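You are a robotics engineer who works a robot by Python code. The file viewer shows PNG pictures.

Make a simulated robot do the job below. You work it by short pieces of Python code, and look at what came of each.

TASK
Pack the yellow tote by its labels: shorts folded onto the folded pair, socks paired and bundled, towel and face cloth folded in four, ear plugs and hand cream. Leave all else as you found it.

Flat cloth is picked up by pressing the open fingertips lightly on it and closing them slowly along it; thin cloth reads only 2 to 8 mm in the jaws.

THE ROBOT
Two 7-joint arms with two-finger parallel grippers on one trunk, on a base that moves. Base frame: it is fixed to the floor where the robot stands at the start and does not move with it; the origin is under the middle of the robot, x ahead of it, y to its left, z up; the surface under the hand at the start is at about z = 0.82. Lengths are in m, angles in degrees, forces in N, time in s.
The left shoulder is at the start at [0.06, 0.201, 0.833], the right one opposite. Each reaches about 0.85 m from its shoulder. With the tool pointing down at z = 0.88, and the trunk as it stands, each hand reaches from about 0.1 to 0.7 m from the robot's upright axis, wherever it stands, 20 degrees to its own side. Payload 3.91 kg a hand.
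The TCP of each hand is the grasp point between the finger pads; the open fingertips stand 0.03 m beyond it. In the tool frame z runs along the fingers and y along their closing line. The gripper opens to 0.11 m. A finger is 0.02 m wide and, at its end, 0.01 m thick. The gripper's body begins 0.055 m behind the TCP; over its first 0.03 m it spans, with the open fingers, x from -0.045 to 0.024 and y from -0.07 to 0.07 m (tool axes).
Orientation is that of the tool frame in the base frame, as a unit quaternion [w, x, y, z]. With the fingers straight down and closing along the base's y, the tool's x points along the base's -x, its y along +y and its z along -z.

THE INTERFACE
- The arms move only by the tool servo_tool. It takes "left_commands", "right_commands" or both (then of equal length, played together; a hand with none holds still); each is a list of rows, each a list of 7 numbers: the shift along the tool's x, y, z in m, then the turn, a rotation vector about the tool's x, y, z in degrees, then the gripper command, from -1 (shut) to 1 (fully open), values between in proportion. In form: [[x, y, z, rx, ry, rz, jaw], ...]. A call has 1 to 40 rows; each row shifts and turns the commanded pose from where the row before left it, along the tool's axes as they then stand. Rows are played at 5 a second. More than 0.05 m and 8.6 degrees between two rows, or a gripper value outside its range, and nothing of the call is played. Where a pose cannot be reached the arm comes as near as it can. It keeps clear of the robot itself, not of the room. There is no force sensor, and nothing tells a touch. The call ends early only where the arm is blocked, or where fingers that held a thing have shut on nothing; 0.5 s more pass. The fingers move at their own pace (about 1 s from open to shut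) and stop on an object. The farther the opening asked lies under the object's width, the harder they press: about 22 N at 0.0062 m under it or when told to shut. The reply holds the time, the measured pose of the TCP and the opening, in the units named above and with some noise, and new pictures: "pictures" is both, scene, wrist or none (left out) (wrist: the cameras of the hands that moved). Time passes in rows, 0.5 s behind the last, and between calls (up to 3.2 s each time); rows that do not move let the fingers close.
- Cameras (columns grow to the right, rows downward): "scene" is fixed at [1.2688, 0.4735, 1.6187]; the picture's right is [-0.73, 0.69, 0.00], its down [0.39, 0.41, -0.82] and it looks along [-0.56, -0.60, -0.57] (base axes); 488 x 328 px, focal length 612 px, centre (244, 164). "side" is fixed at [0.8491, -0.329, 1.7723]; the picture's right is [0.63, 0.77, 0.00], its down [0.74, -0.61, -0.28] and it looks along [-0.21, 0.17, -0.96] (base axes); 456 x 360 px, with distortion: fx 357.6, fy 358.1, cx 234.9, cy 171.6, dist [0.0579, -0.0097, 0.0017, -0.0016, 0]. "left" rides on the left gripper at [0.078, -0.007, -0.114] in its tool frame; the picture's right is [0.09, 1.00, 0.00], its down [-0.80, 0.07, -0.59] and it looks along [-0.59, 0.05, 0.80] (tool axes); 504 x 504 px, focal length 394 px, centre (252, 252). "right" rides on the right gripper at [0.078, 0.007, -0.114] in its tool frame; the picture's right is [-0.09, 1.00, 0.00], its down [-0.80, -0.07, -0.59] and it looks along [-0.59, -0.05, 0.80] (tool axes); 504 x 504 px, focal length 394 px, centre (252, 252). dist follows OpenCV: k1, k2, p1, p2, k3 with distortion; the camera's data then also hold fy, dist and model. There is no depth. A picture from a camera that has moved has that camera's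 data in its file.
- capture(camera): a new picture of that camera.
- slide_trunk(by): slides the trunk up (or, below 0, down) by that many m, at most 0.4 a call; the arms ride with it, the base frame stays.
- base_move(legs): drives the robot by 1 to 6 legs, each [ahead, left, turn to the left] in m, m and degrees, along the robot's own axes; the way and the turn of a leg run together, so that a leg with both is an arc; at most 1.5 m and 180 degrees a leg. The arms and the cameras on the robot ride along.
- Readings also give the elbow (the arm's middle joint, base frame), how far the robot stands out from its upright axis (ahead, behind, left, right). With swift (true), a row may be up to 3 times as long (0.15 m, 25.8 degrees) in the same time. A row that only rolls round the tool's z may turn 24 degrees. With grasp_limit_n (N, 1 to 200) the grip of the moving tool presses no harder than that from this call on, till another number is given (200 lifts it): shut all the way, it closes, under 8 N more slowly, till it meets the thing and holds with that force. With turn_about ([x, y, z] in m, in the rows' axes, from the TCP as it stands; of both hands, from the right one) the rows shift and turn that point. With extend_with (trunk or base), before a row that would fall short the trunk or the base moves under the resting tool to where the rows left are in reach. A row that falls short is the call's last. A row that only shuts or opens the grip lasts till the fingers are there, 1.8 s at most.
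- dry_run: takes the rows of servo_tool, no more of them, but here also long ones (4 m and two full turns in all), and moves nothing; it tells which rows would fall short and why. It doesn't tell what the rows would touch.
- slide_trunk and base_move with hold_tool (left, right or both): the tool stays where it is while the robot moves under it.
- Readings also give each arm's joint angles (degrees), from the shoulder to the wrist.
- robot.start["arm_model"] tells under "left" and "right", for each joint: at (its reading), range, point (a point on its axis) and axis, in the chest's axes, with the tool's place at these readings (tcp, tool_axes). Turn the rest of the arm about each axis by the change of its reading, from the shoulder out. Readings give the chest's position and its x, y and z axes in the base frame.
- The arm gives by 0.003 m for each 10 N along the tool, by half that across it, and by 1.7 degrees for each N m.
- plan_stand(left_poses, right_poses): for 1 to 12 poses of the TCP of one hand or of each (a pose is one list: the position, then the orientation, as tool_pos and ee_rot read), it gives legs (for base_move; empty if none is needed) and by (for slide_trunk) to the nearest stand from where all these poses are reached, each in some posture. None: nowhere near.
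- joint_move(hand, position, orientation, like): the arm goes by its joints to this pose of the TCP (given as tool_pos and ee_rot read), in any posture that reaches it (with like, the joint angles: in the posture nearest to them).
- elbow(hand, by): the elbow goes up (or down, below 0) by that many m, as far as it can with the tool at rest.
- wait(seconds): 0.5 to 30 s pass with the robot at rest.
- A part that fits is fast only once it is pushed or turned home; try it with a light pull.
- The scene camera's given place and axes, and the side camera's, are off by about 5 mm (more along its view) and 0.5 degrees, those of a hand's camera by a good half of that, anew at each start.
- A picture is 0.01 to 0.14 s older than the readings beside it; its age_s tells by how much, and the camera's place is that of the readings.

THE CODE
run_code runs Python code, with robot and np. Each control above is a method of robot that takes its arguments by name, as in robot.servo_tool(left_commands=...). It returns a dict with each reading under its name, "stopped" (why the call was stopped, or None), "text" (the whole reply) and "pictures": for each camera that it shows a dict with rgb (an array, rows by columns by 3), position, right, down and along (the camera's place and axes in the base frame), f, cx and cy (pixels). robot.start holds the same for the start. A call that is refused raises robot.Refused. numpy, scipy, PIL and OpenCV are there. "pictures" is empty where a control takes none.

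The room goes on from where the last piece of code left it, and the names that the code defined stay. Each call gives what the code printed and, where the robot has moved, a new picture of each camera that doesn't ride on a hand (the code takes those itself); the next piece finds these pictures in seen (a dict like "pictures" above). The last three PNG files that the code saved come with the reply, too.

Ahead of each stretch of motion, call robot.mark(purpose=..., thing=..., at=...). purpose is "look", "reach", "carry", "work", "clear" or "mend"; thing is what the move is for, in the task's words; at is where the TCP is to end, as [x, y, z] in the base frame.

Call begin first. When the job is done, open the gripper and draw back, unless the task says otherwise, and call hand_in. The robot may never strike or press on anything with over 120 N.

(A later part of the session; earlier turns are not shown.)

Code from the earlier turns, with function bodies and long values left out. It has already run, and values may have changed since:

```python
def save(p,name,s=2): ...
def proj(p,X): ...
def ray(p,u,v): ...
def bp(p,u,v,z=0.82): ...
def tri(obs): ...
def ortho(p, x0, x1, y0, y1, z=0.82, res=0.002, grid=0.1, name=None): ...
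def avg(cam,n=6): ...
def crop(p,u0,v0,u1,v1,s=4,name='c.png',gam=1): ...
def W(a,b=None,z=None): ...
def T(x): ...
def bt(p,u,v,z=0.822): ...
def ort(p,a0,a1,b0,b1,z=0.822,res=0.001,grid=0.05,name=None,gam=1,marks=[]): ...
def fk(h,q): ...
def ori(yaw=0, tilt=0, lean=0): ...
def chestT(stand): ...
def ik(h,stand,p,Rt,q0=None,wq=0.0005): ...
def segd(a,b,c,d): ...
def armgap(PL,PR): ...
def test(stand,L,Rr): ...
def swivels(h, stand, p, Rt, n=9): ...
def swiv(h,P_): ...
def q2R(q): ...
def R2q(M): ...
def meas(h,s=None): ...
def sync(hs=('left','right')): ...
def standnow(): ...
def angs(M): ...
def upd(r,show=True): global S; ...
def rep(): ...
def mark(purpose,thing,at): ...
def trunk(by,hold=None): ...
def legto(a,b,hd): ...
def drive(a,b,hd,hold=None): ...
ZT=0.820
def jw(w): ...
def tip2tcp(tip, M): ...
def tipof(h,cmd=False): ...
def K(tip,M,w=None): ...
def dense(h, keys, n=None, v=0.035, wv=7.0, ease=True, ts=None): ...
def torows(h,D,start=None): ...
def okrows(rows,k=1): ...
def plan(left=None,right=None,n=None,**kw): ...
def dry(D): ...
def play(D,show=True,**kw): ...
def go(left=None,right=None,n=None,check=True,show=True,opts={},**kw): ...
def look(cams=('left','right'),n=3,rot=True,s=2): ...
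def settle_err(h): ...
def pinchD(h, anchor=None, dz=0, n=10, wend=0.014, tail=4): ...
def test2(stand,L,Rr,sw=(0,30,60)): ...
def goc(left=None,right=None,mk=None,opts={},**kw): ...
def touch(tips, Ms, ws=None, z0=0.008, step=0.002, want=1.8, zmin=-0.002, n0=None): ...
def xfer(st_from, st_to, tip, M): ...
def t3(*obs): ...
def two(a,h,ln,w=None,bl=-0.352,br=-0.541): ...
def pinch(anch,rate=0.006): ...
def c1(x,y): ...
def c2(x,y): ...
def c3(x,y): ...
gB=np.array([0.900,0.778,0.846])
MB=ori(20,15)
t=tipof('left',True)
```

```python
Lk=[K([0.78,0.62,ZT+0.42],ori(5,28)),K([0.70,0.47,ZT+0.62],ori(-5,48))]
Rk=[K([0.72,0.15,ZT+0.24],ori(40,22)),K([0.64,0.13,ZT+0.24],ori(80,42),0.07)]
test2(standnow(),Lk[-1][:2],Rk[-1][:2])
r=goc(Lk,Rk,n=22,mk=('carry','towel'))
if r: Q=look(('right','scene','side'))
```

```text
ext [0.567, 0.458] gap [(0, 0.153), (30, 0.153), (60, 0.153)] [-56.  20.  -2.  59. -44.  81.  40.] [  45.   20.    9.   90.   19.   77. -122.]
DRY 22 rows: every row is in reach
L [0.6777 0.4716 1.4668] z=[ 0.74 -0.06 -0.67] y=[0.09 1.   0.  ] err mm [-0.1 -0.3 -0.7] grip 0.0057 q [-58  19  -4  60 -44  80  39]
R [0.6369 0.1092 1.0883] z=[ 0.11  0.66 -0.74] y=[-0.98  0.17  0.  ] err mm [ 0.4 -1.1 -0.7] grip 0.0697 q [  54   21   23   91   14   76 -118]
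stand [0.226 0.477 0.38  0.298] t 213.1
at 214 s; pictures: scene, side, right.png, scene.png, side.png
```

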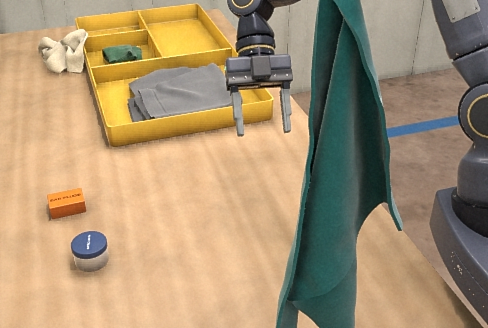

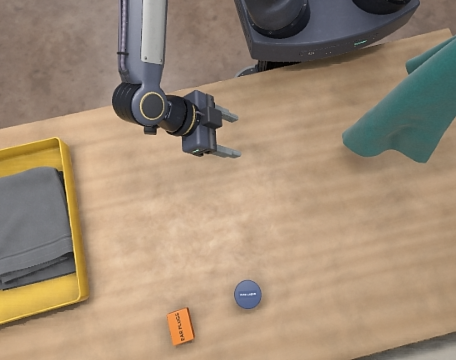

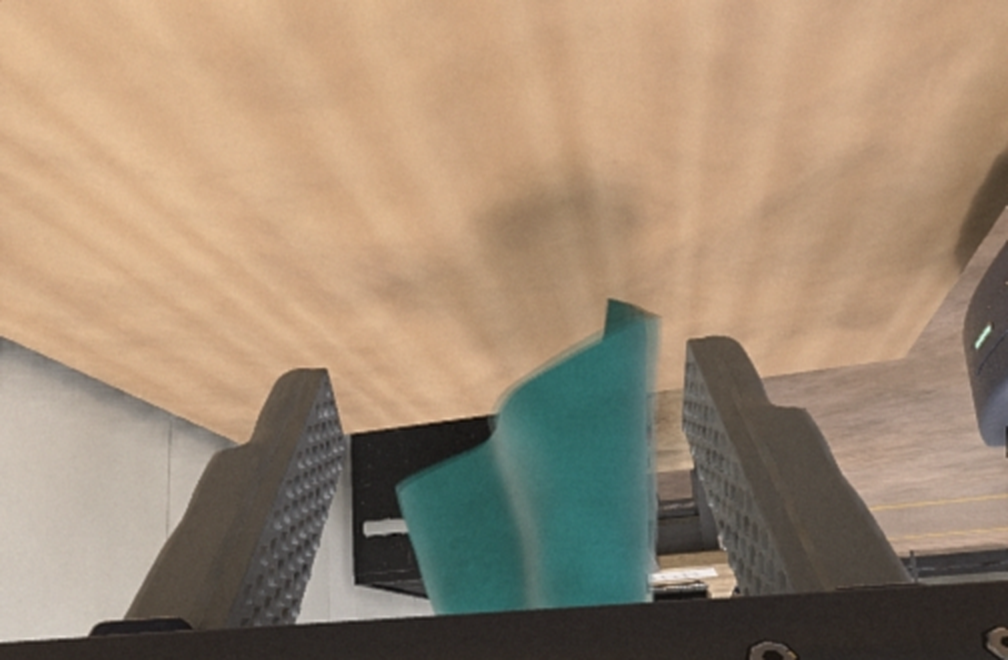

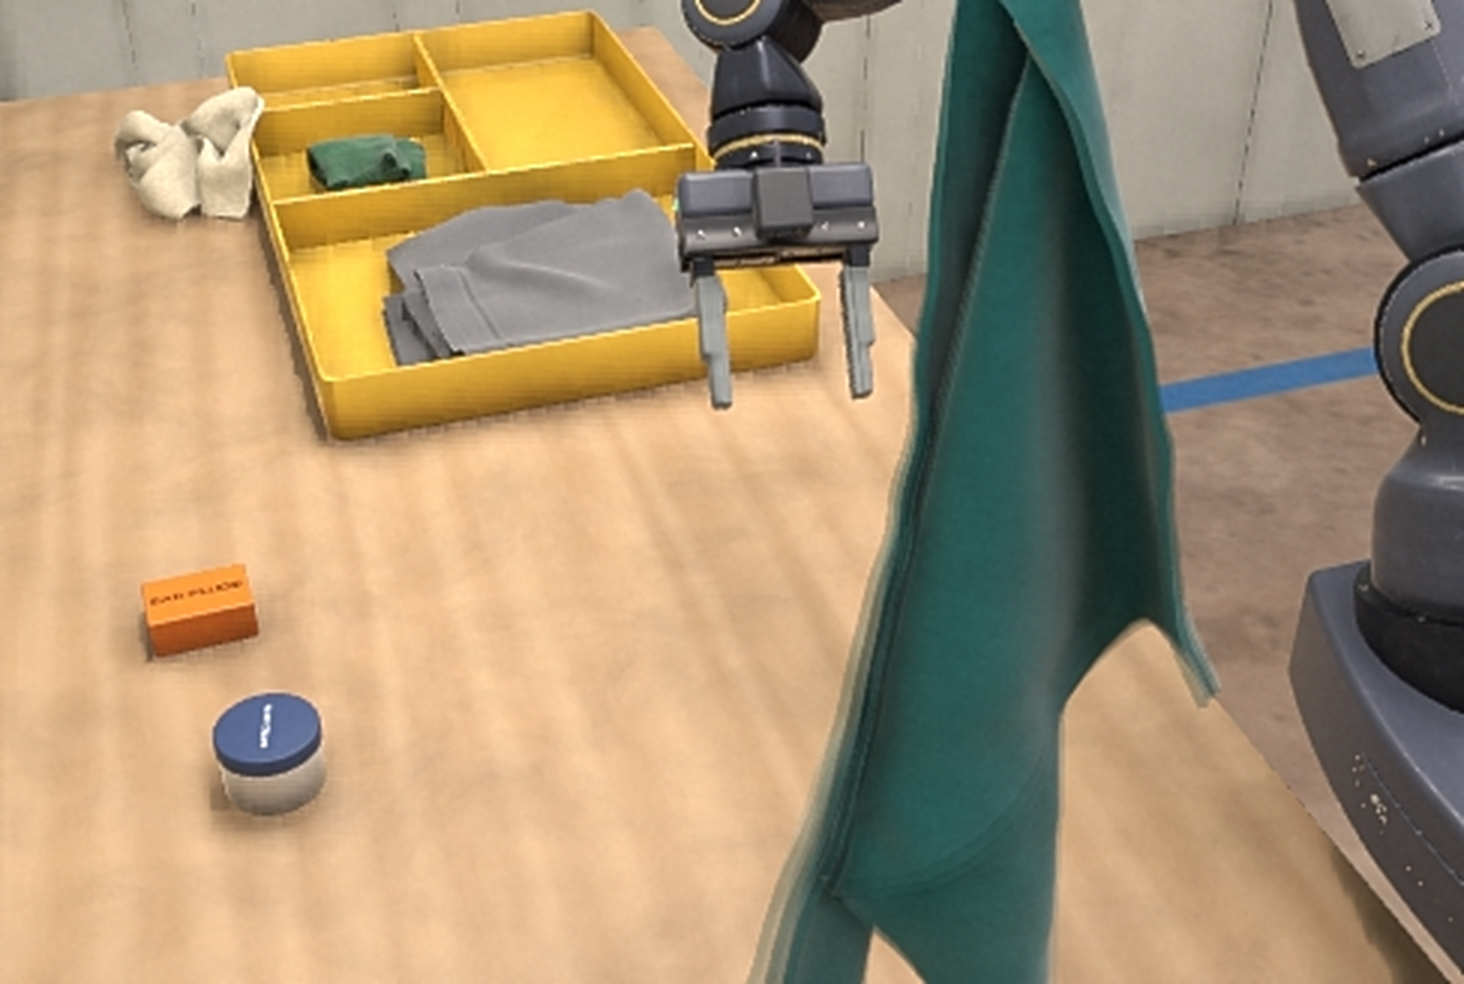

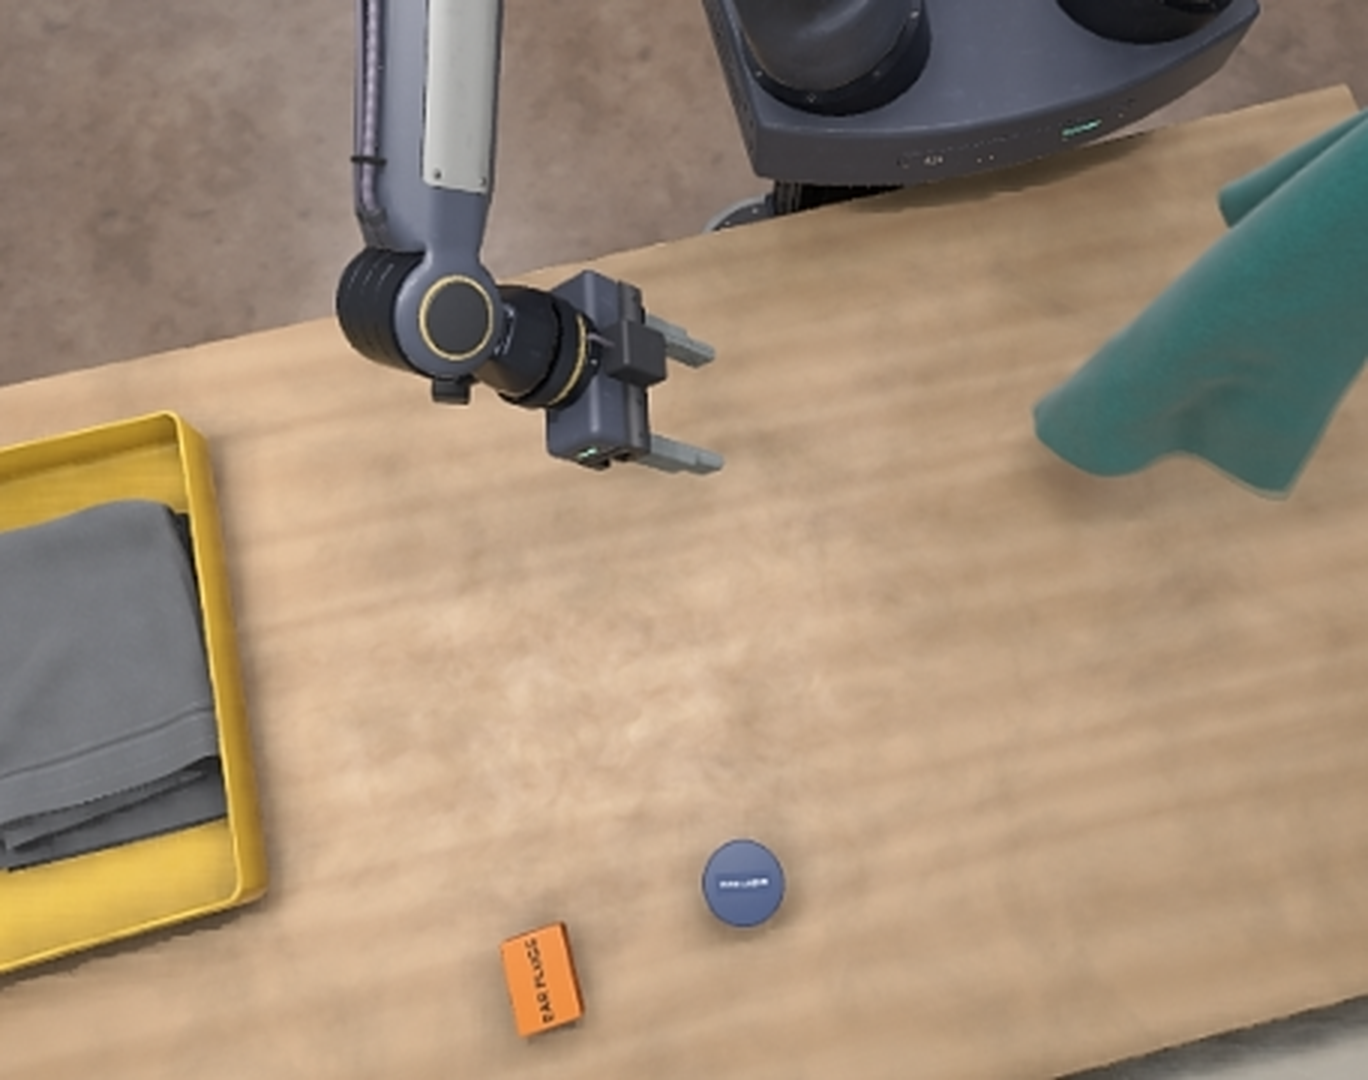

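```python
for i in range(4):
    p=robot.capture(camera='scene')
Q=look(('left','scene','side'),n=2); Q['right']=avg('right',2)
crop(Q['right'],150,120,380,320,4,'side.png',0.7)
print(robot.capture(camera='side')['text'])
crop(Q['side'],320,20,456,180,6,'c.png',0.7)
```

```text
taken
at 220 s; pictures: scene.png, side.png, c.png
```

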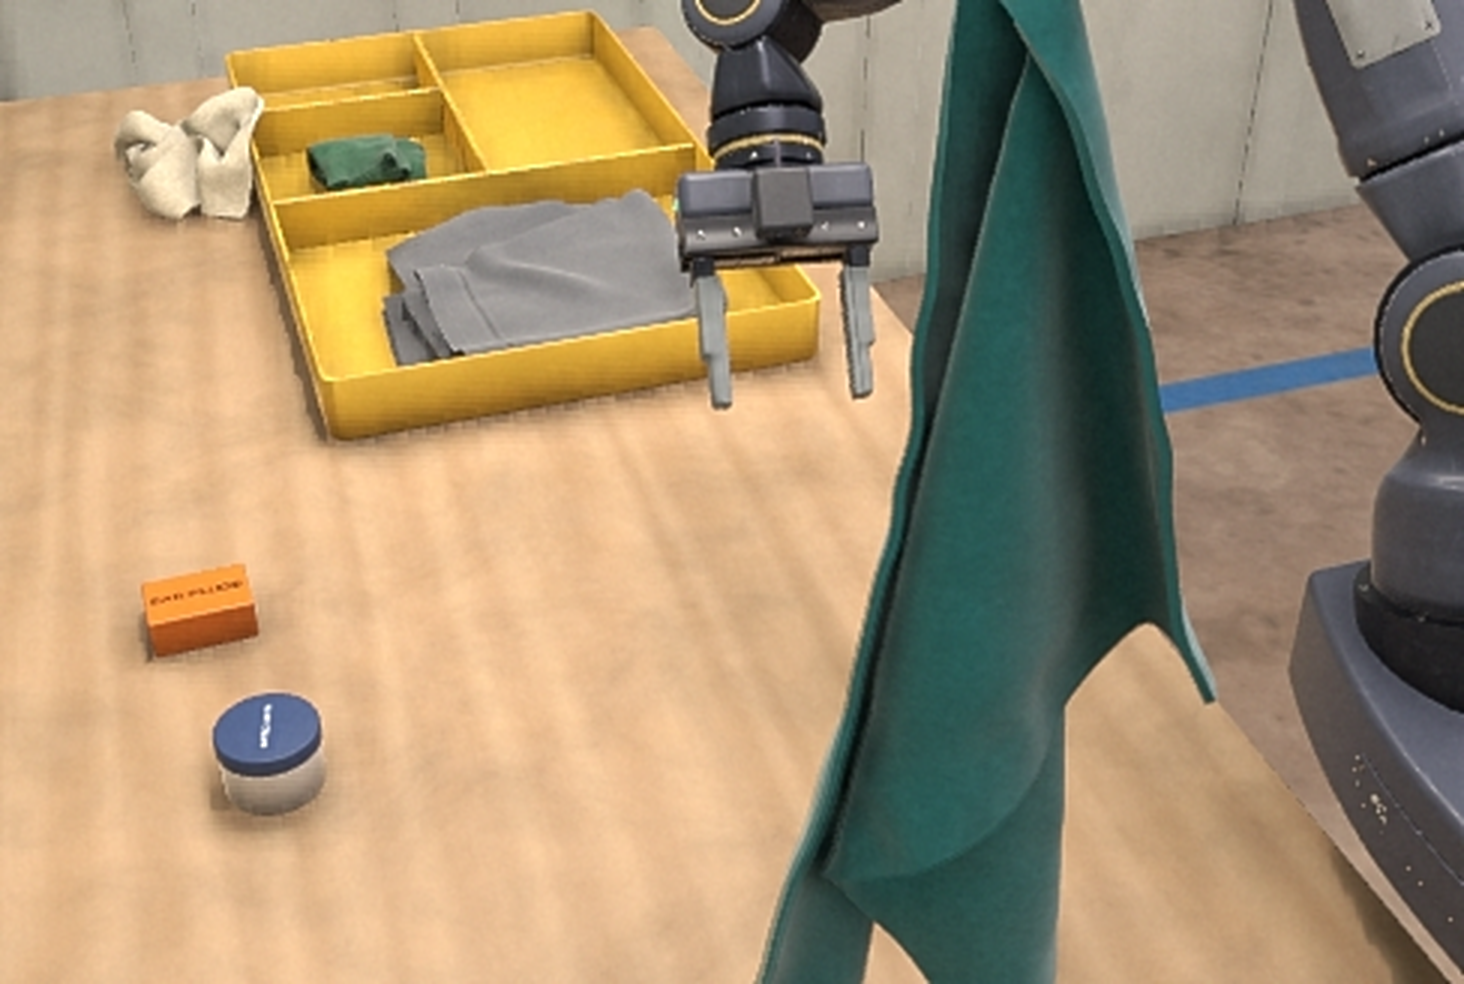

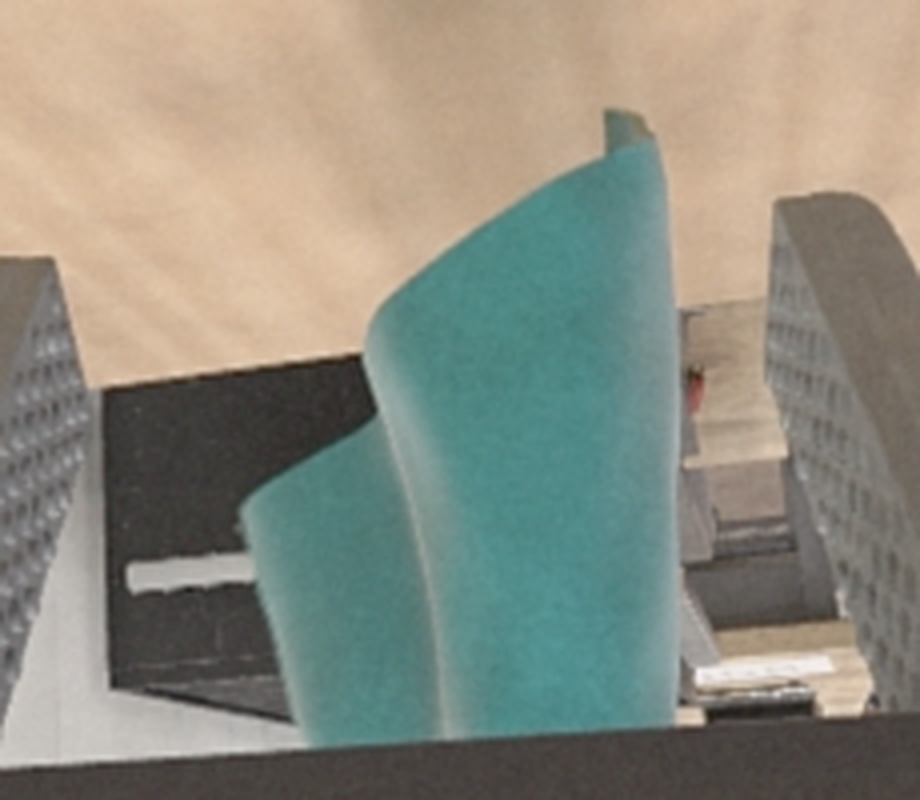

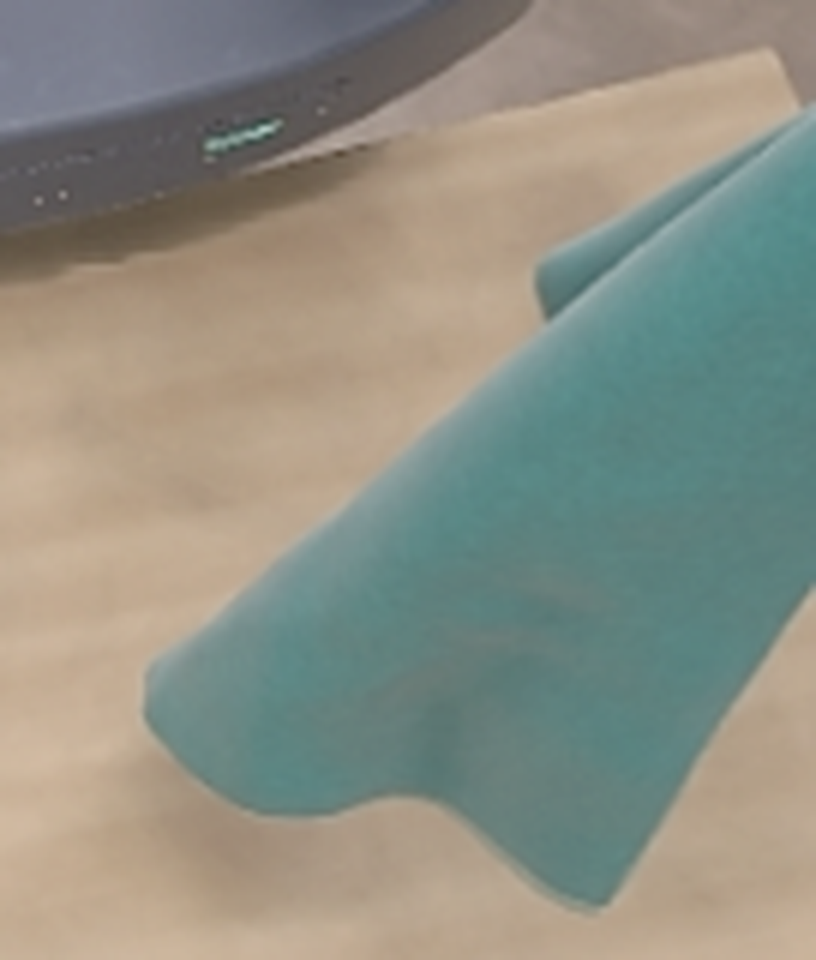

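```python
Q=look(('scene','side','right','left'),n=2)
save(Q['left'],'left.png',2)
def epi(p,u,v,q,zs):
    for z in zs:
        X=bp(p,u,v,z); print(round(z,3),T(X),proj(q,X)[0].round(1))
print('A');epi(Q['scene'],1211/3,702/3,Q['left'],np.arange(1.10,1.26,0.02))
print('long corner');t3((Q['right'],150+242/4,120+510/4),(Q['side'],320+603/6,20+908/6))
print('low corner');epi(Q['right'],150+604/4,120+109/4,Q['side'],np.arange(0.84,0.94,0.02))
print(tipof('left'))
```

```text
A
1.1 [0.5693 0.4668 1.1   ] [  346.  -2002.2]
1.12 [0.5839 0.4861 1.12  ] [  424.1 -1545.9]
1.14 [0.5985 0.5053 1.14  ] [  481.7 -1210.2]
1.16 [0.6131 0.5246 1.16  ] [ 525.8 -952.7]
1.18 [0.6277 0.5439 1.18  ] [ 560.7 -749.1]
1.2 [0.6424 0.5632 1.2   ] [ 588.9 -584. ]
1.22 [0.657  0.5824 1.22  ] [ 612.3 -447.5]
1.24 [0.6716 0.6017 1.24  ] [ 632.  -332.6]
long corner
[0.793  0.5198 0.9921] [[1.2, 0.4], [-0.2, 0.8]]
low corner
0.84 [0.6513 0.5535 0.84  ] [384.4 136.6]
0.86 [0.6481 0.5125 0.86  ] [372.5 136.3]
0.88 [0.645  0.4714 0.88  ] [360.1 136. ]
0.9 [0.6418 0.4304 0.9   ] [347.2 135.6]
0.92 [0.6386 0.3893 0.92  ] [333.7 135.3]
[0.6999 0.4697 1.4393]
at 221 s; pictures: side.png, right.png, left.png
```

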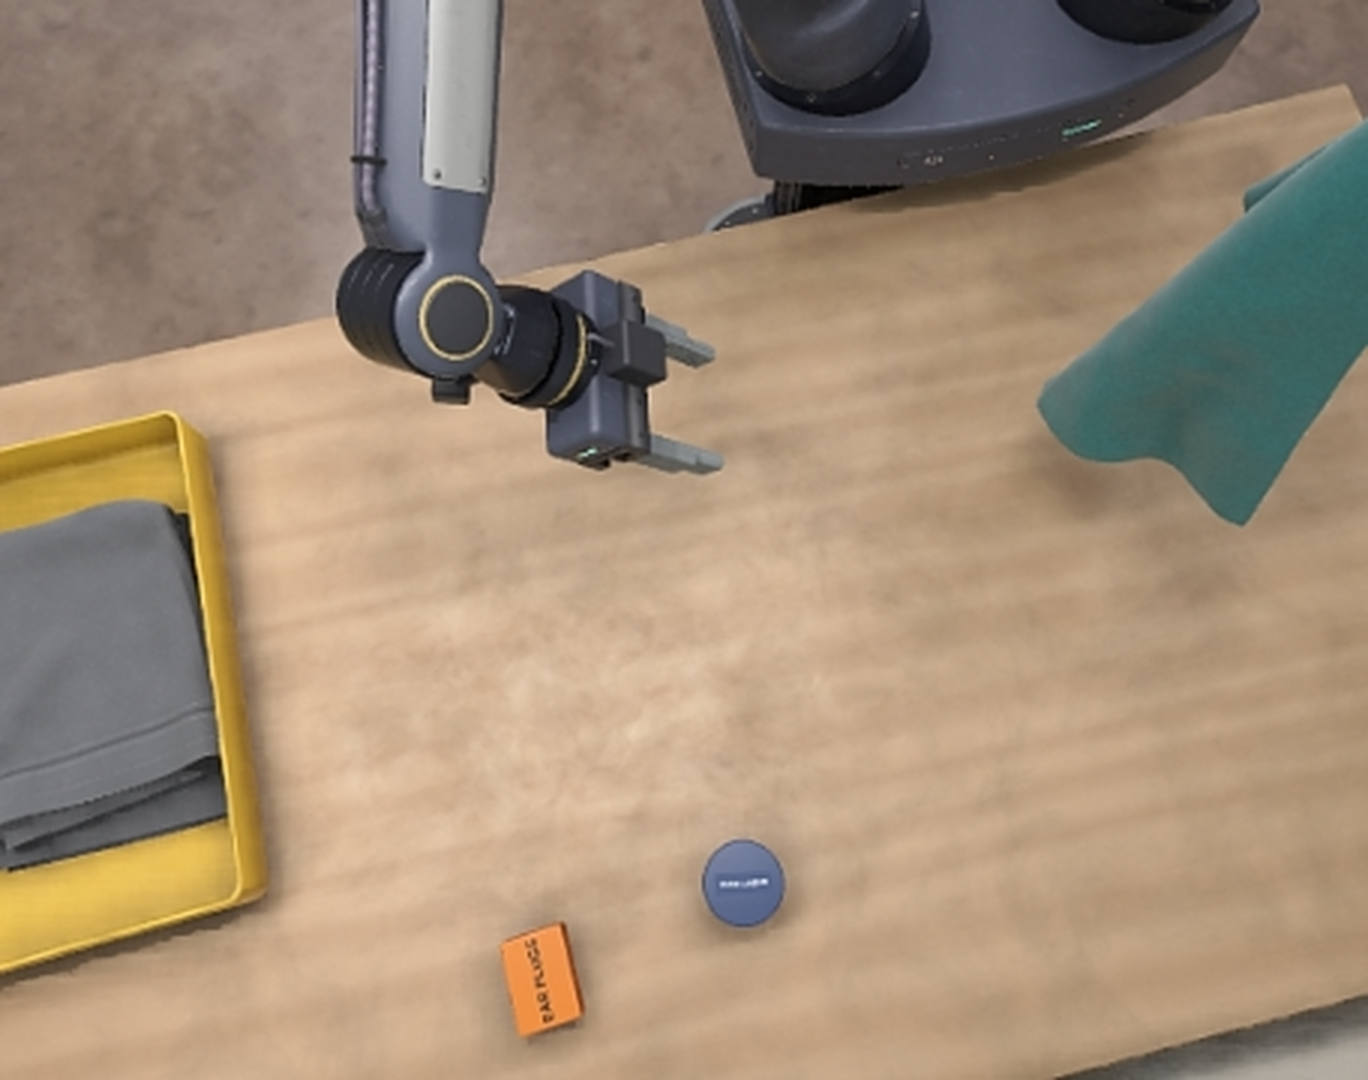

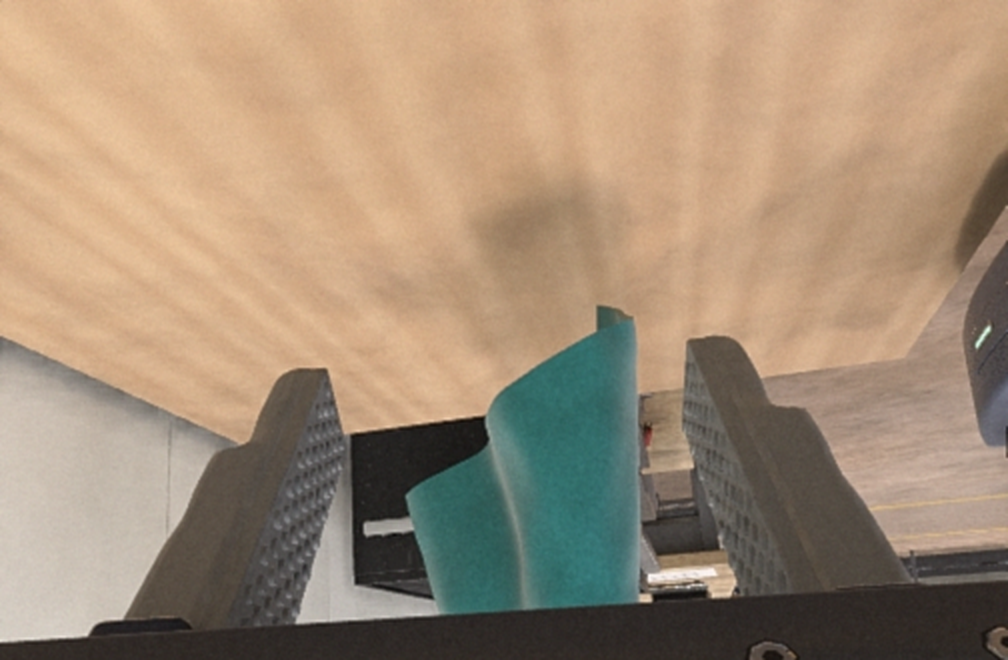

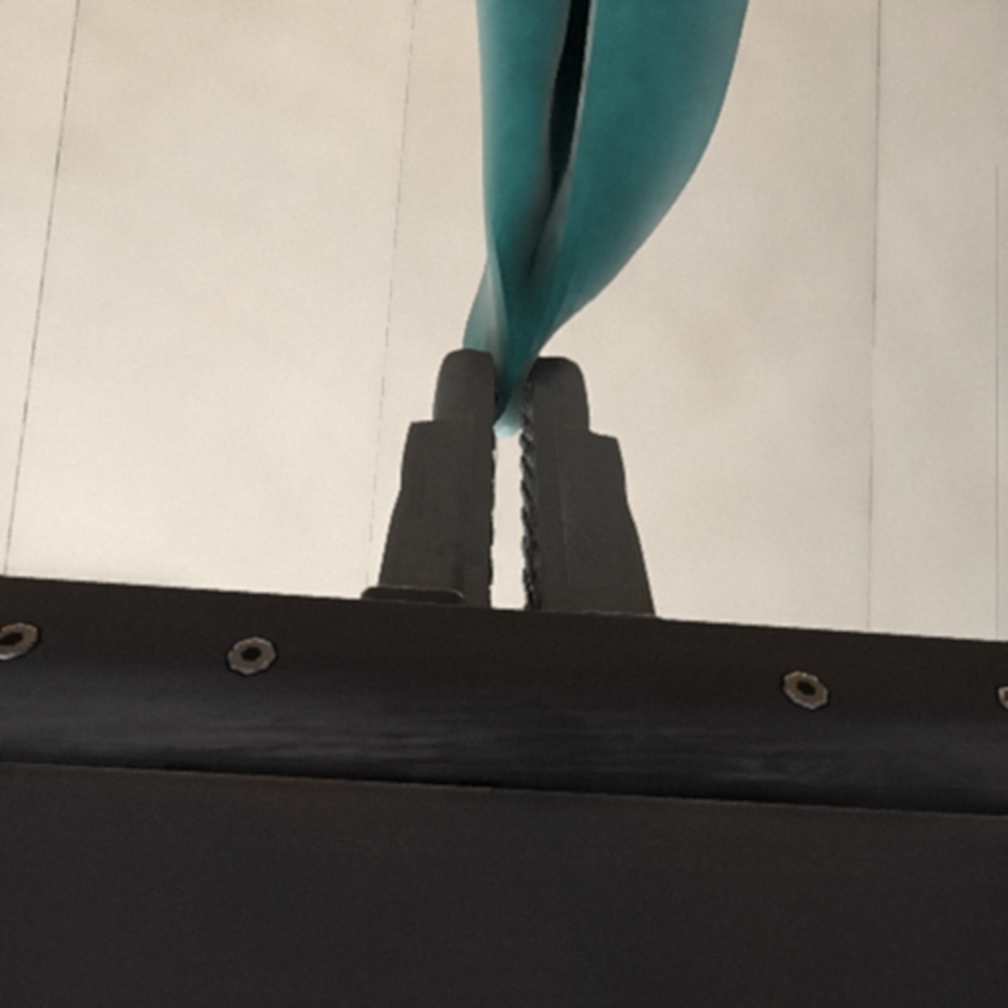

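```python
Lk=[K([0.68,0.47,ZT+0.615],ori(-45,48)),K([0.66,0.47,ZT+0.60],ori(-88,48)),K([0.66,0.47,ZT+0.55],ori(-90,48))]
Rk=[K([0.70,0.17,ZT+0.19],ori(82,62),0.07)]
test2(standnow(),Lk[-1][:2],Rk[-1][:2])
r=goc(Lk,Rk,n=26,ts=None,mk=('work','towel'))
if r:
    robot.wait(seconds=1.5)
    Q=look(('right','scene','side'),n=2)
```

```text
ext [0.553, 0.496] gap [(0, 0.153), (30, 0.153), (60, 0.153)] [-36.  19. -17.  63.  31.  88. -68.] [  42.   40.    7.   81.   34.   82. -131.]
DRY 26 rows: every row is in reach
L [0.6601 0.492  1.3971] z=[-0.   -0.74 -0.67] y=[ 1.  0. -0.] err mm [ 0.1 -0.3 -0.4] grip 0.0055 q [-18  18  10  64  22  86 -62]
R [0.6967 0.1424 1.0327] z=[ 0.12  0.87 -0.47] y=[-0.99  0.14  0.  ] err mm [ 0.4 -1.4 -0.2] grip 0.0697 q [  54   41   26   81   22   78 -123]
stand [0.226 0.477 0.38  0.298] t 226.1
at 228 s; pictures: scene, side, right.png, scene.png, side.png
```

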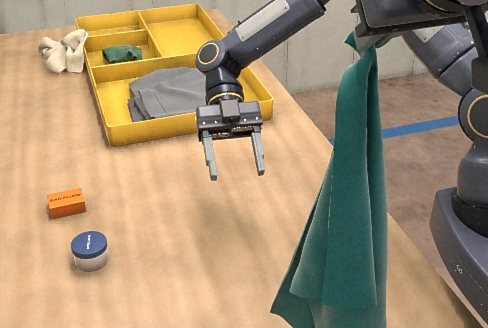

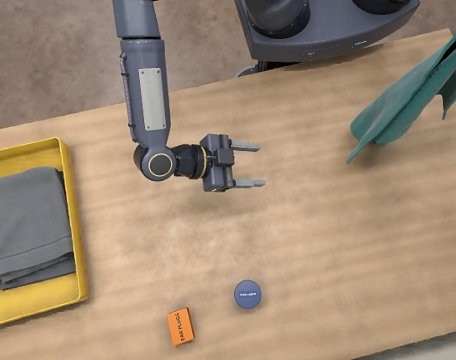

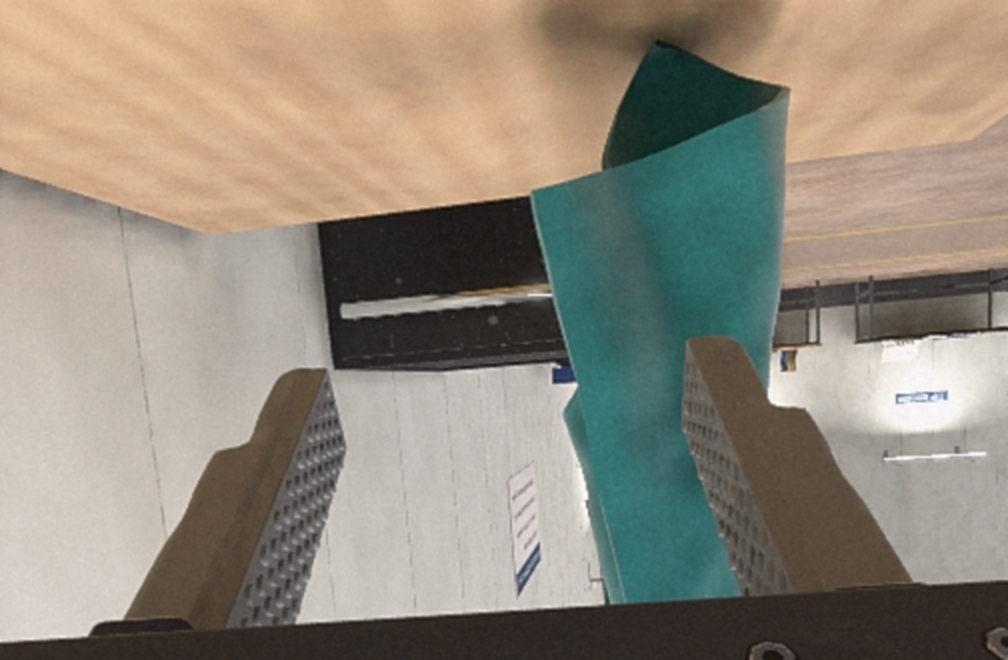

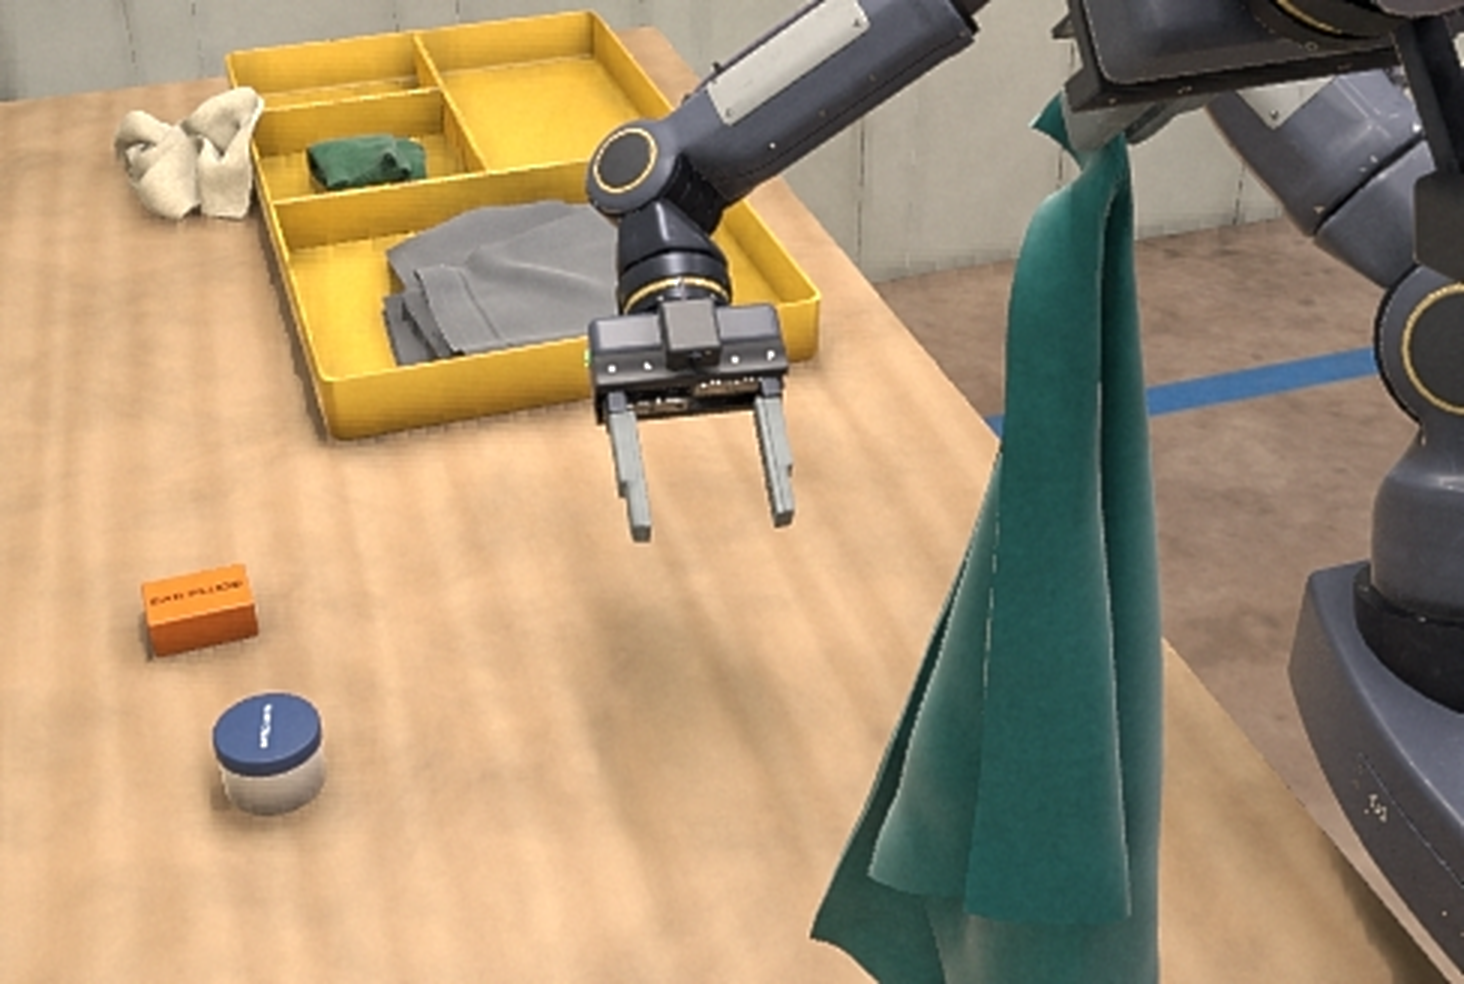

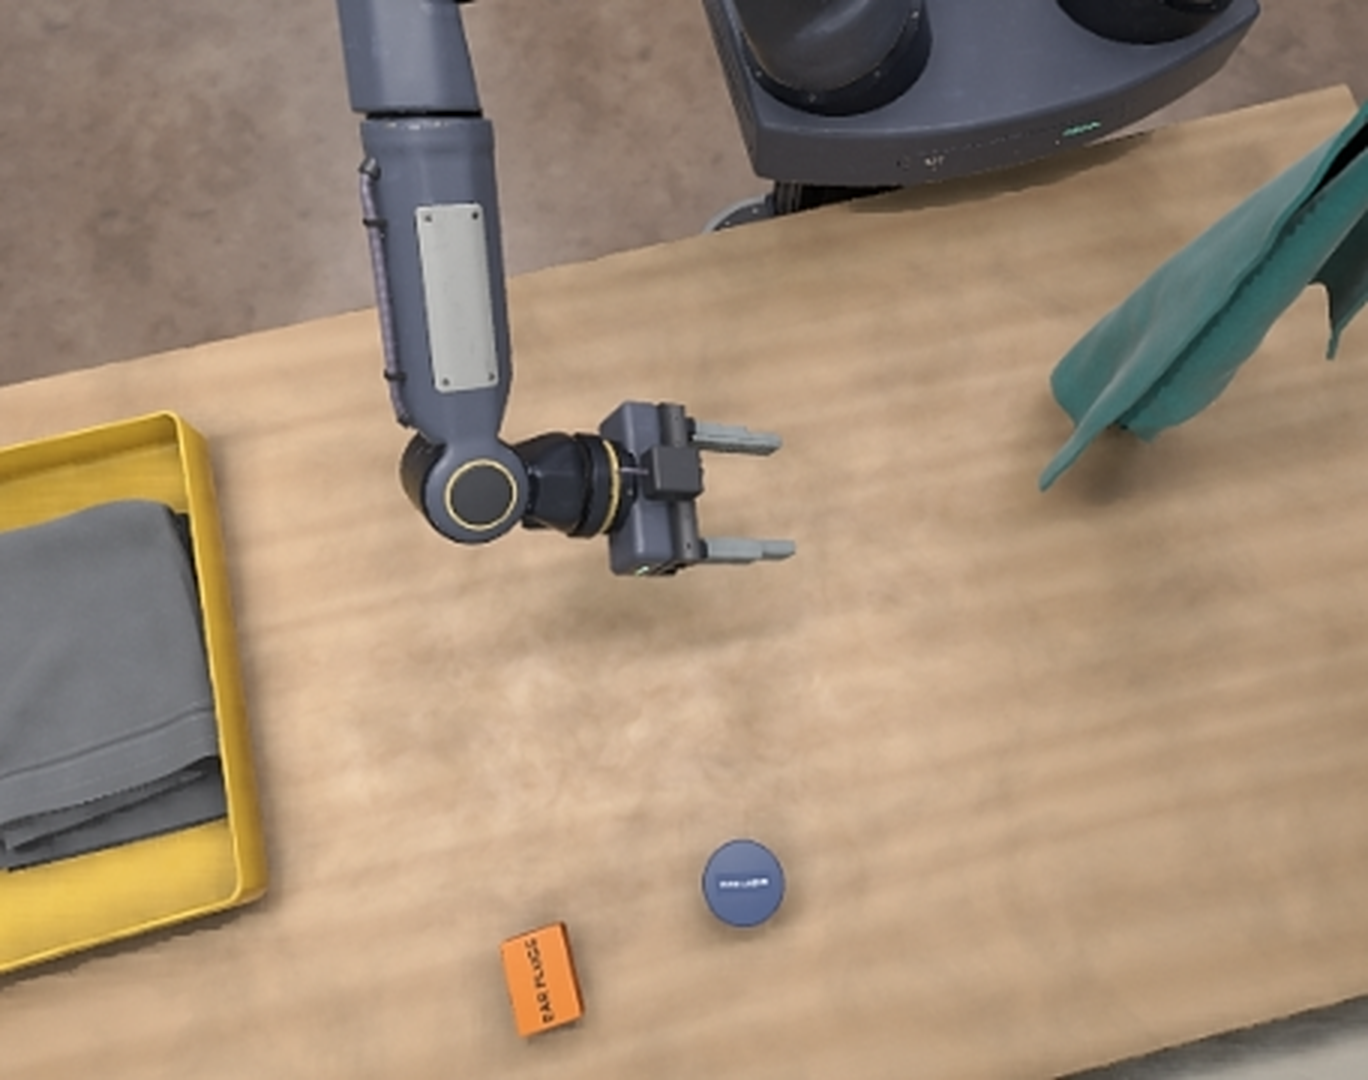

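```python
Q=look(('scene','side','right'),n=2)
R_,Sc,Sd=Q['right'],Q['scene'],Q['side']
E=t3((R_,531/2,191/2),(Sc,811/3,936/3),(Sd,1043/3,490/3))
def tealmask(p):
    a=p['rgb'].astype(int); return (a[...,1]>a[...,0]+25)&(a[...,2]>a[...,0]+20)
# follow the two edges from E: match right-camera points along their epipolar lines in the scene camera
for uv in[(570,181),(610,170),(660,150),(548,270),(566,345)]:
    out=[]
    for d in np.arange(0.25,0.5,0.01):
        X=np.array(R_['position'])+ray(R_,uv[0]/2,uv[1]/2)*d
        out.append((T(X).round(3).tolist(),(proj(Sc,X)[0]*3).round().tolist(),(proj(Sd,X)[0]*3).round().tolist()))
    print(uv)
    for o in out:
        if 0.375<o[0][1]<0.47: print('   ',o)
```

```text
[0.7199 0.3942 0.9274] [[0.9, 2.0], [-0.1, 1.2], [-0.7, 0.2]]
(570, 181)
    ([0.701, 0.376, 0.928], [834.0, 903.0], [1012.0, 474.0])
    ([0.701, 0.386, 0.925], [840.0, 922.0], [1024.0, 473.0])
    ([0.702, 0.397, 0.923], [846.0, 941.0], [1035.0, 472.0])
    ([0.703, 0.407, 0.92], [852.0, 961.0], [1047.0, 471.0])
    ([0.704, 0.418, 0.918], [858.0, 981.0], [1058.0, 470.0])
    ([0.705, 0.428, 0.915], [864.0, 1001.0], [1069.0, 469.0])
    ([0.706, 0.439, 0.912], [870.0, 1022.0], [1081.0, 468.0])
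    ([0.706, 0.449, 0.91], [877.0, 1043.0], [1092.0, 467.0])
    ([0.707, 0.46, 0.907], [883.0, 1064.0], [1103.0, 466.0])
(610, 170)
    ([0.683, 0.38, 0.924], [870.0, 905.0], [1008.0, 455.0])
    ([0.683, 0.39, 0.922], [877.0, 924.0], [1020.0, 453.0])
    ([0.683, 0.401, 0.919], [884.0, 943.0], [1031.0, 452.0])
    ([0.684, 0.412, 0.916], [891.0, 963.0], [1043.0, 450.0])
    ([0.684, 0.422, 0.914], [899.0, 983.0], [1054.0, 449.0])
    ([0.684, 0.433, 0.911], [906.0, 1003.0], [1065.0, 447.0])
    ([0.685, 0.444, 0.908], [914.0, 1024.0], [1076.0, 446.0])
    ([0.685, 0.454, 0.906], [922.0, 1045.0], [1087.0, 444.0])
    ([0.685, 0.465, 0.903], [930.0, 1066.0], [1098.0, 443.0])
(660, 150)
    ([0.661, 0.385, 0.917], [914.0, 912.0], [1004.0, 432.0])
    ([0.66, 0.396, 0.914], [923.0, 931.0], [1015.0, 430.0])
    ([0.66, 0.407, 0.912], [932.0, 951.0], [1026.0, 428.0])
    ([0.66, 0.417, 0.909], [940.0, 970.0], [1037.0, 426.0])
    ([0.659, 0.428, 0.906], [949.0, 990.0], [1048.0, 424.0])
    ([0.659, 0.439, 0.903], [959.0, 1011.0], [1059.0, 421.0])
    ([0.659, 0.45, 0.9], [968.0, 1031.0], [1070.0, 419.0])
    ([0.658, 0.461, 0.897], [977.0, 1052.0], [1080.0, 417.0])
(548, 270)
    ([0.713, 0.378, 0.964], [814.0, 860.0], [1033.0, 474.0])
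    ([0.714, 0.389, 0.963], [819.0, 877.0], [1045.0, 473.0])
    ([0.716, 0.399, 0.962], [824.0, 895.0], [1058.0, 471.0])
    ([0.717, 0.409, 0.96], [829.0, 913.0], [1070.0, 470.0])
    ([0.718, 0.419, 0.959], [835.0, 932.0], [1082.0, 469.0])
    ([0.719, 0.43, 0.957], [840.0, 951.0], [1095.0, 468.0])
    ([0.72, 0.44, 0.956], [846.0, 970.0], [1107.0, 467.0])
    ([0.721, 0.45, 0.954], [851.0, 989.0], [1119.0, 466.0])
    ([0.723, 0.46, 0.953], [857.0, 1009.0], [1131.0, 465.0])
(566, 345)
    ([0.708, 0.384, 0.998], [831.0, 816.0], [1052.0, 451.0])
    ([0.709, 0.395, 0.998], [837.0, 831.0], [1065.0, 450.0])
    ([0.71, 0.405, 0.997], [842.0, 848.0], [1078.0, 448.0])
    ([0.711, 0.415, 0.997], [848.0, 864.0], [1091.0, 446.0])
    ([0.712, 0.425, 0.997], [854.0, 881.0], [1104.0, 444.0])
    ([0.713, 0.435, 0.996], [860.0, 898.0], [1117.0, 443.0])
    ([0.714, 0.446, 0.996], [867.0, 916.0], [1130.0, 441.0])
    ([0.715, 0.456, 0.995], [873.0, 933.0], [1143.0, 439.0])
    ([0.716, 0.466, 0.995], [879.0, 952.0], [1156.0, 438.0])
at 228 s; pictures: scene.png, side.png, right.png
```

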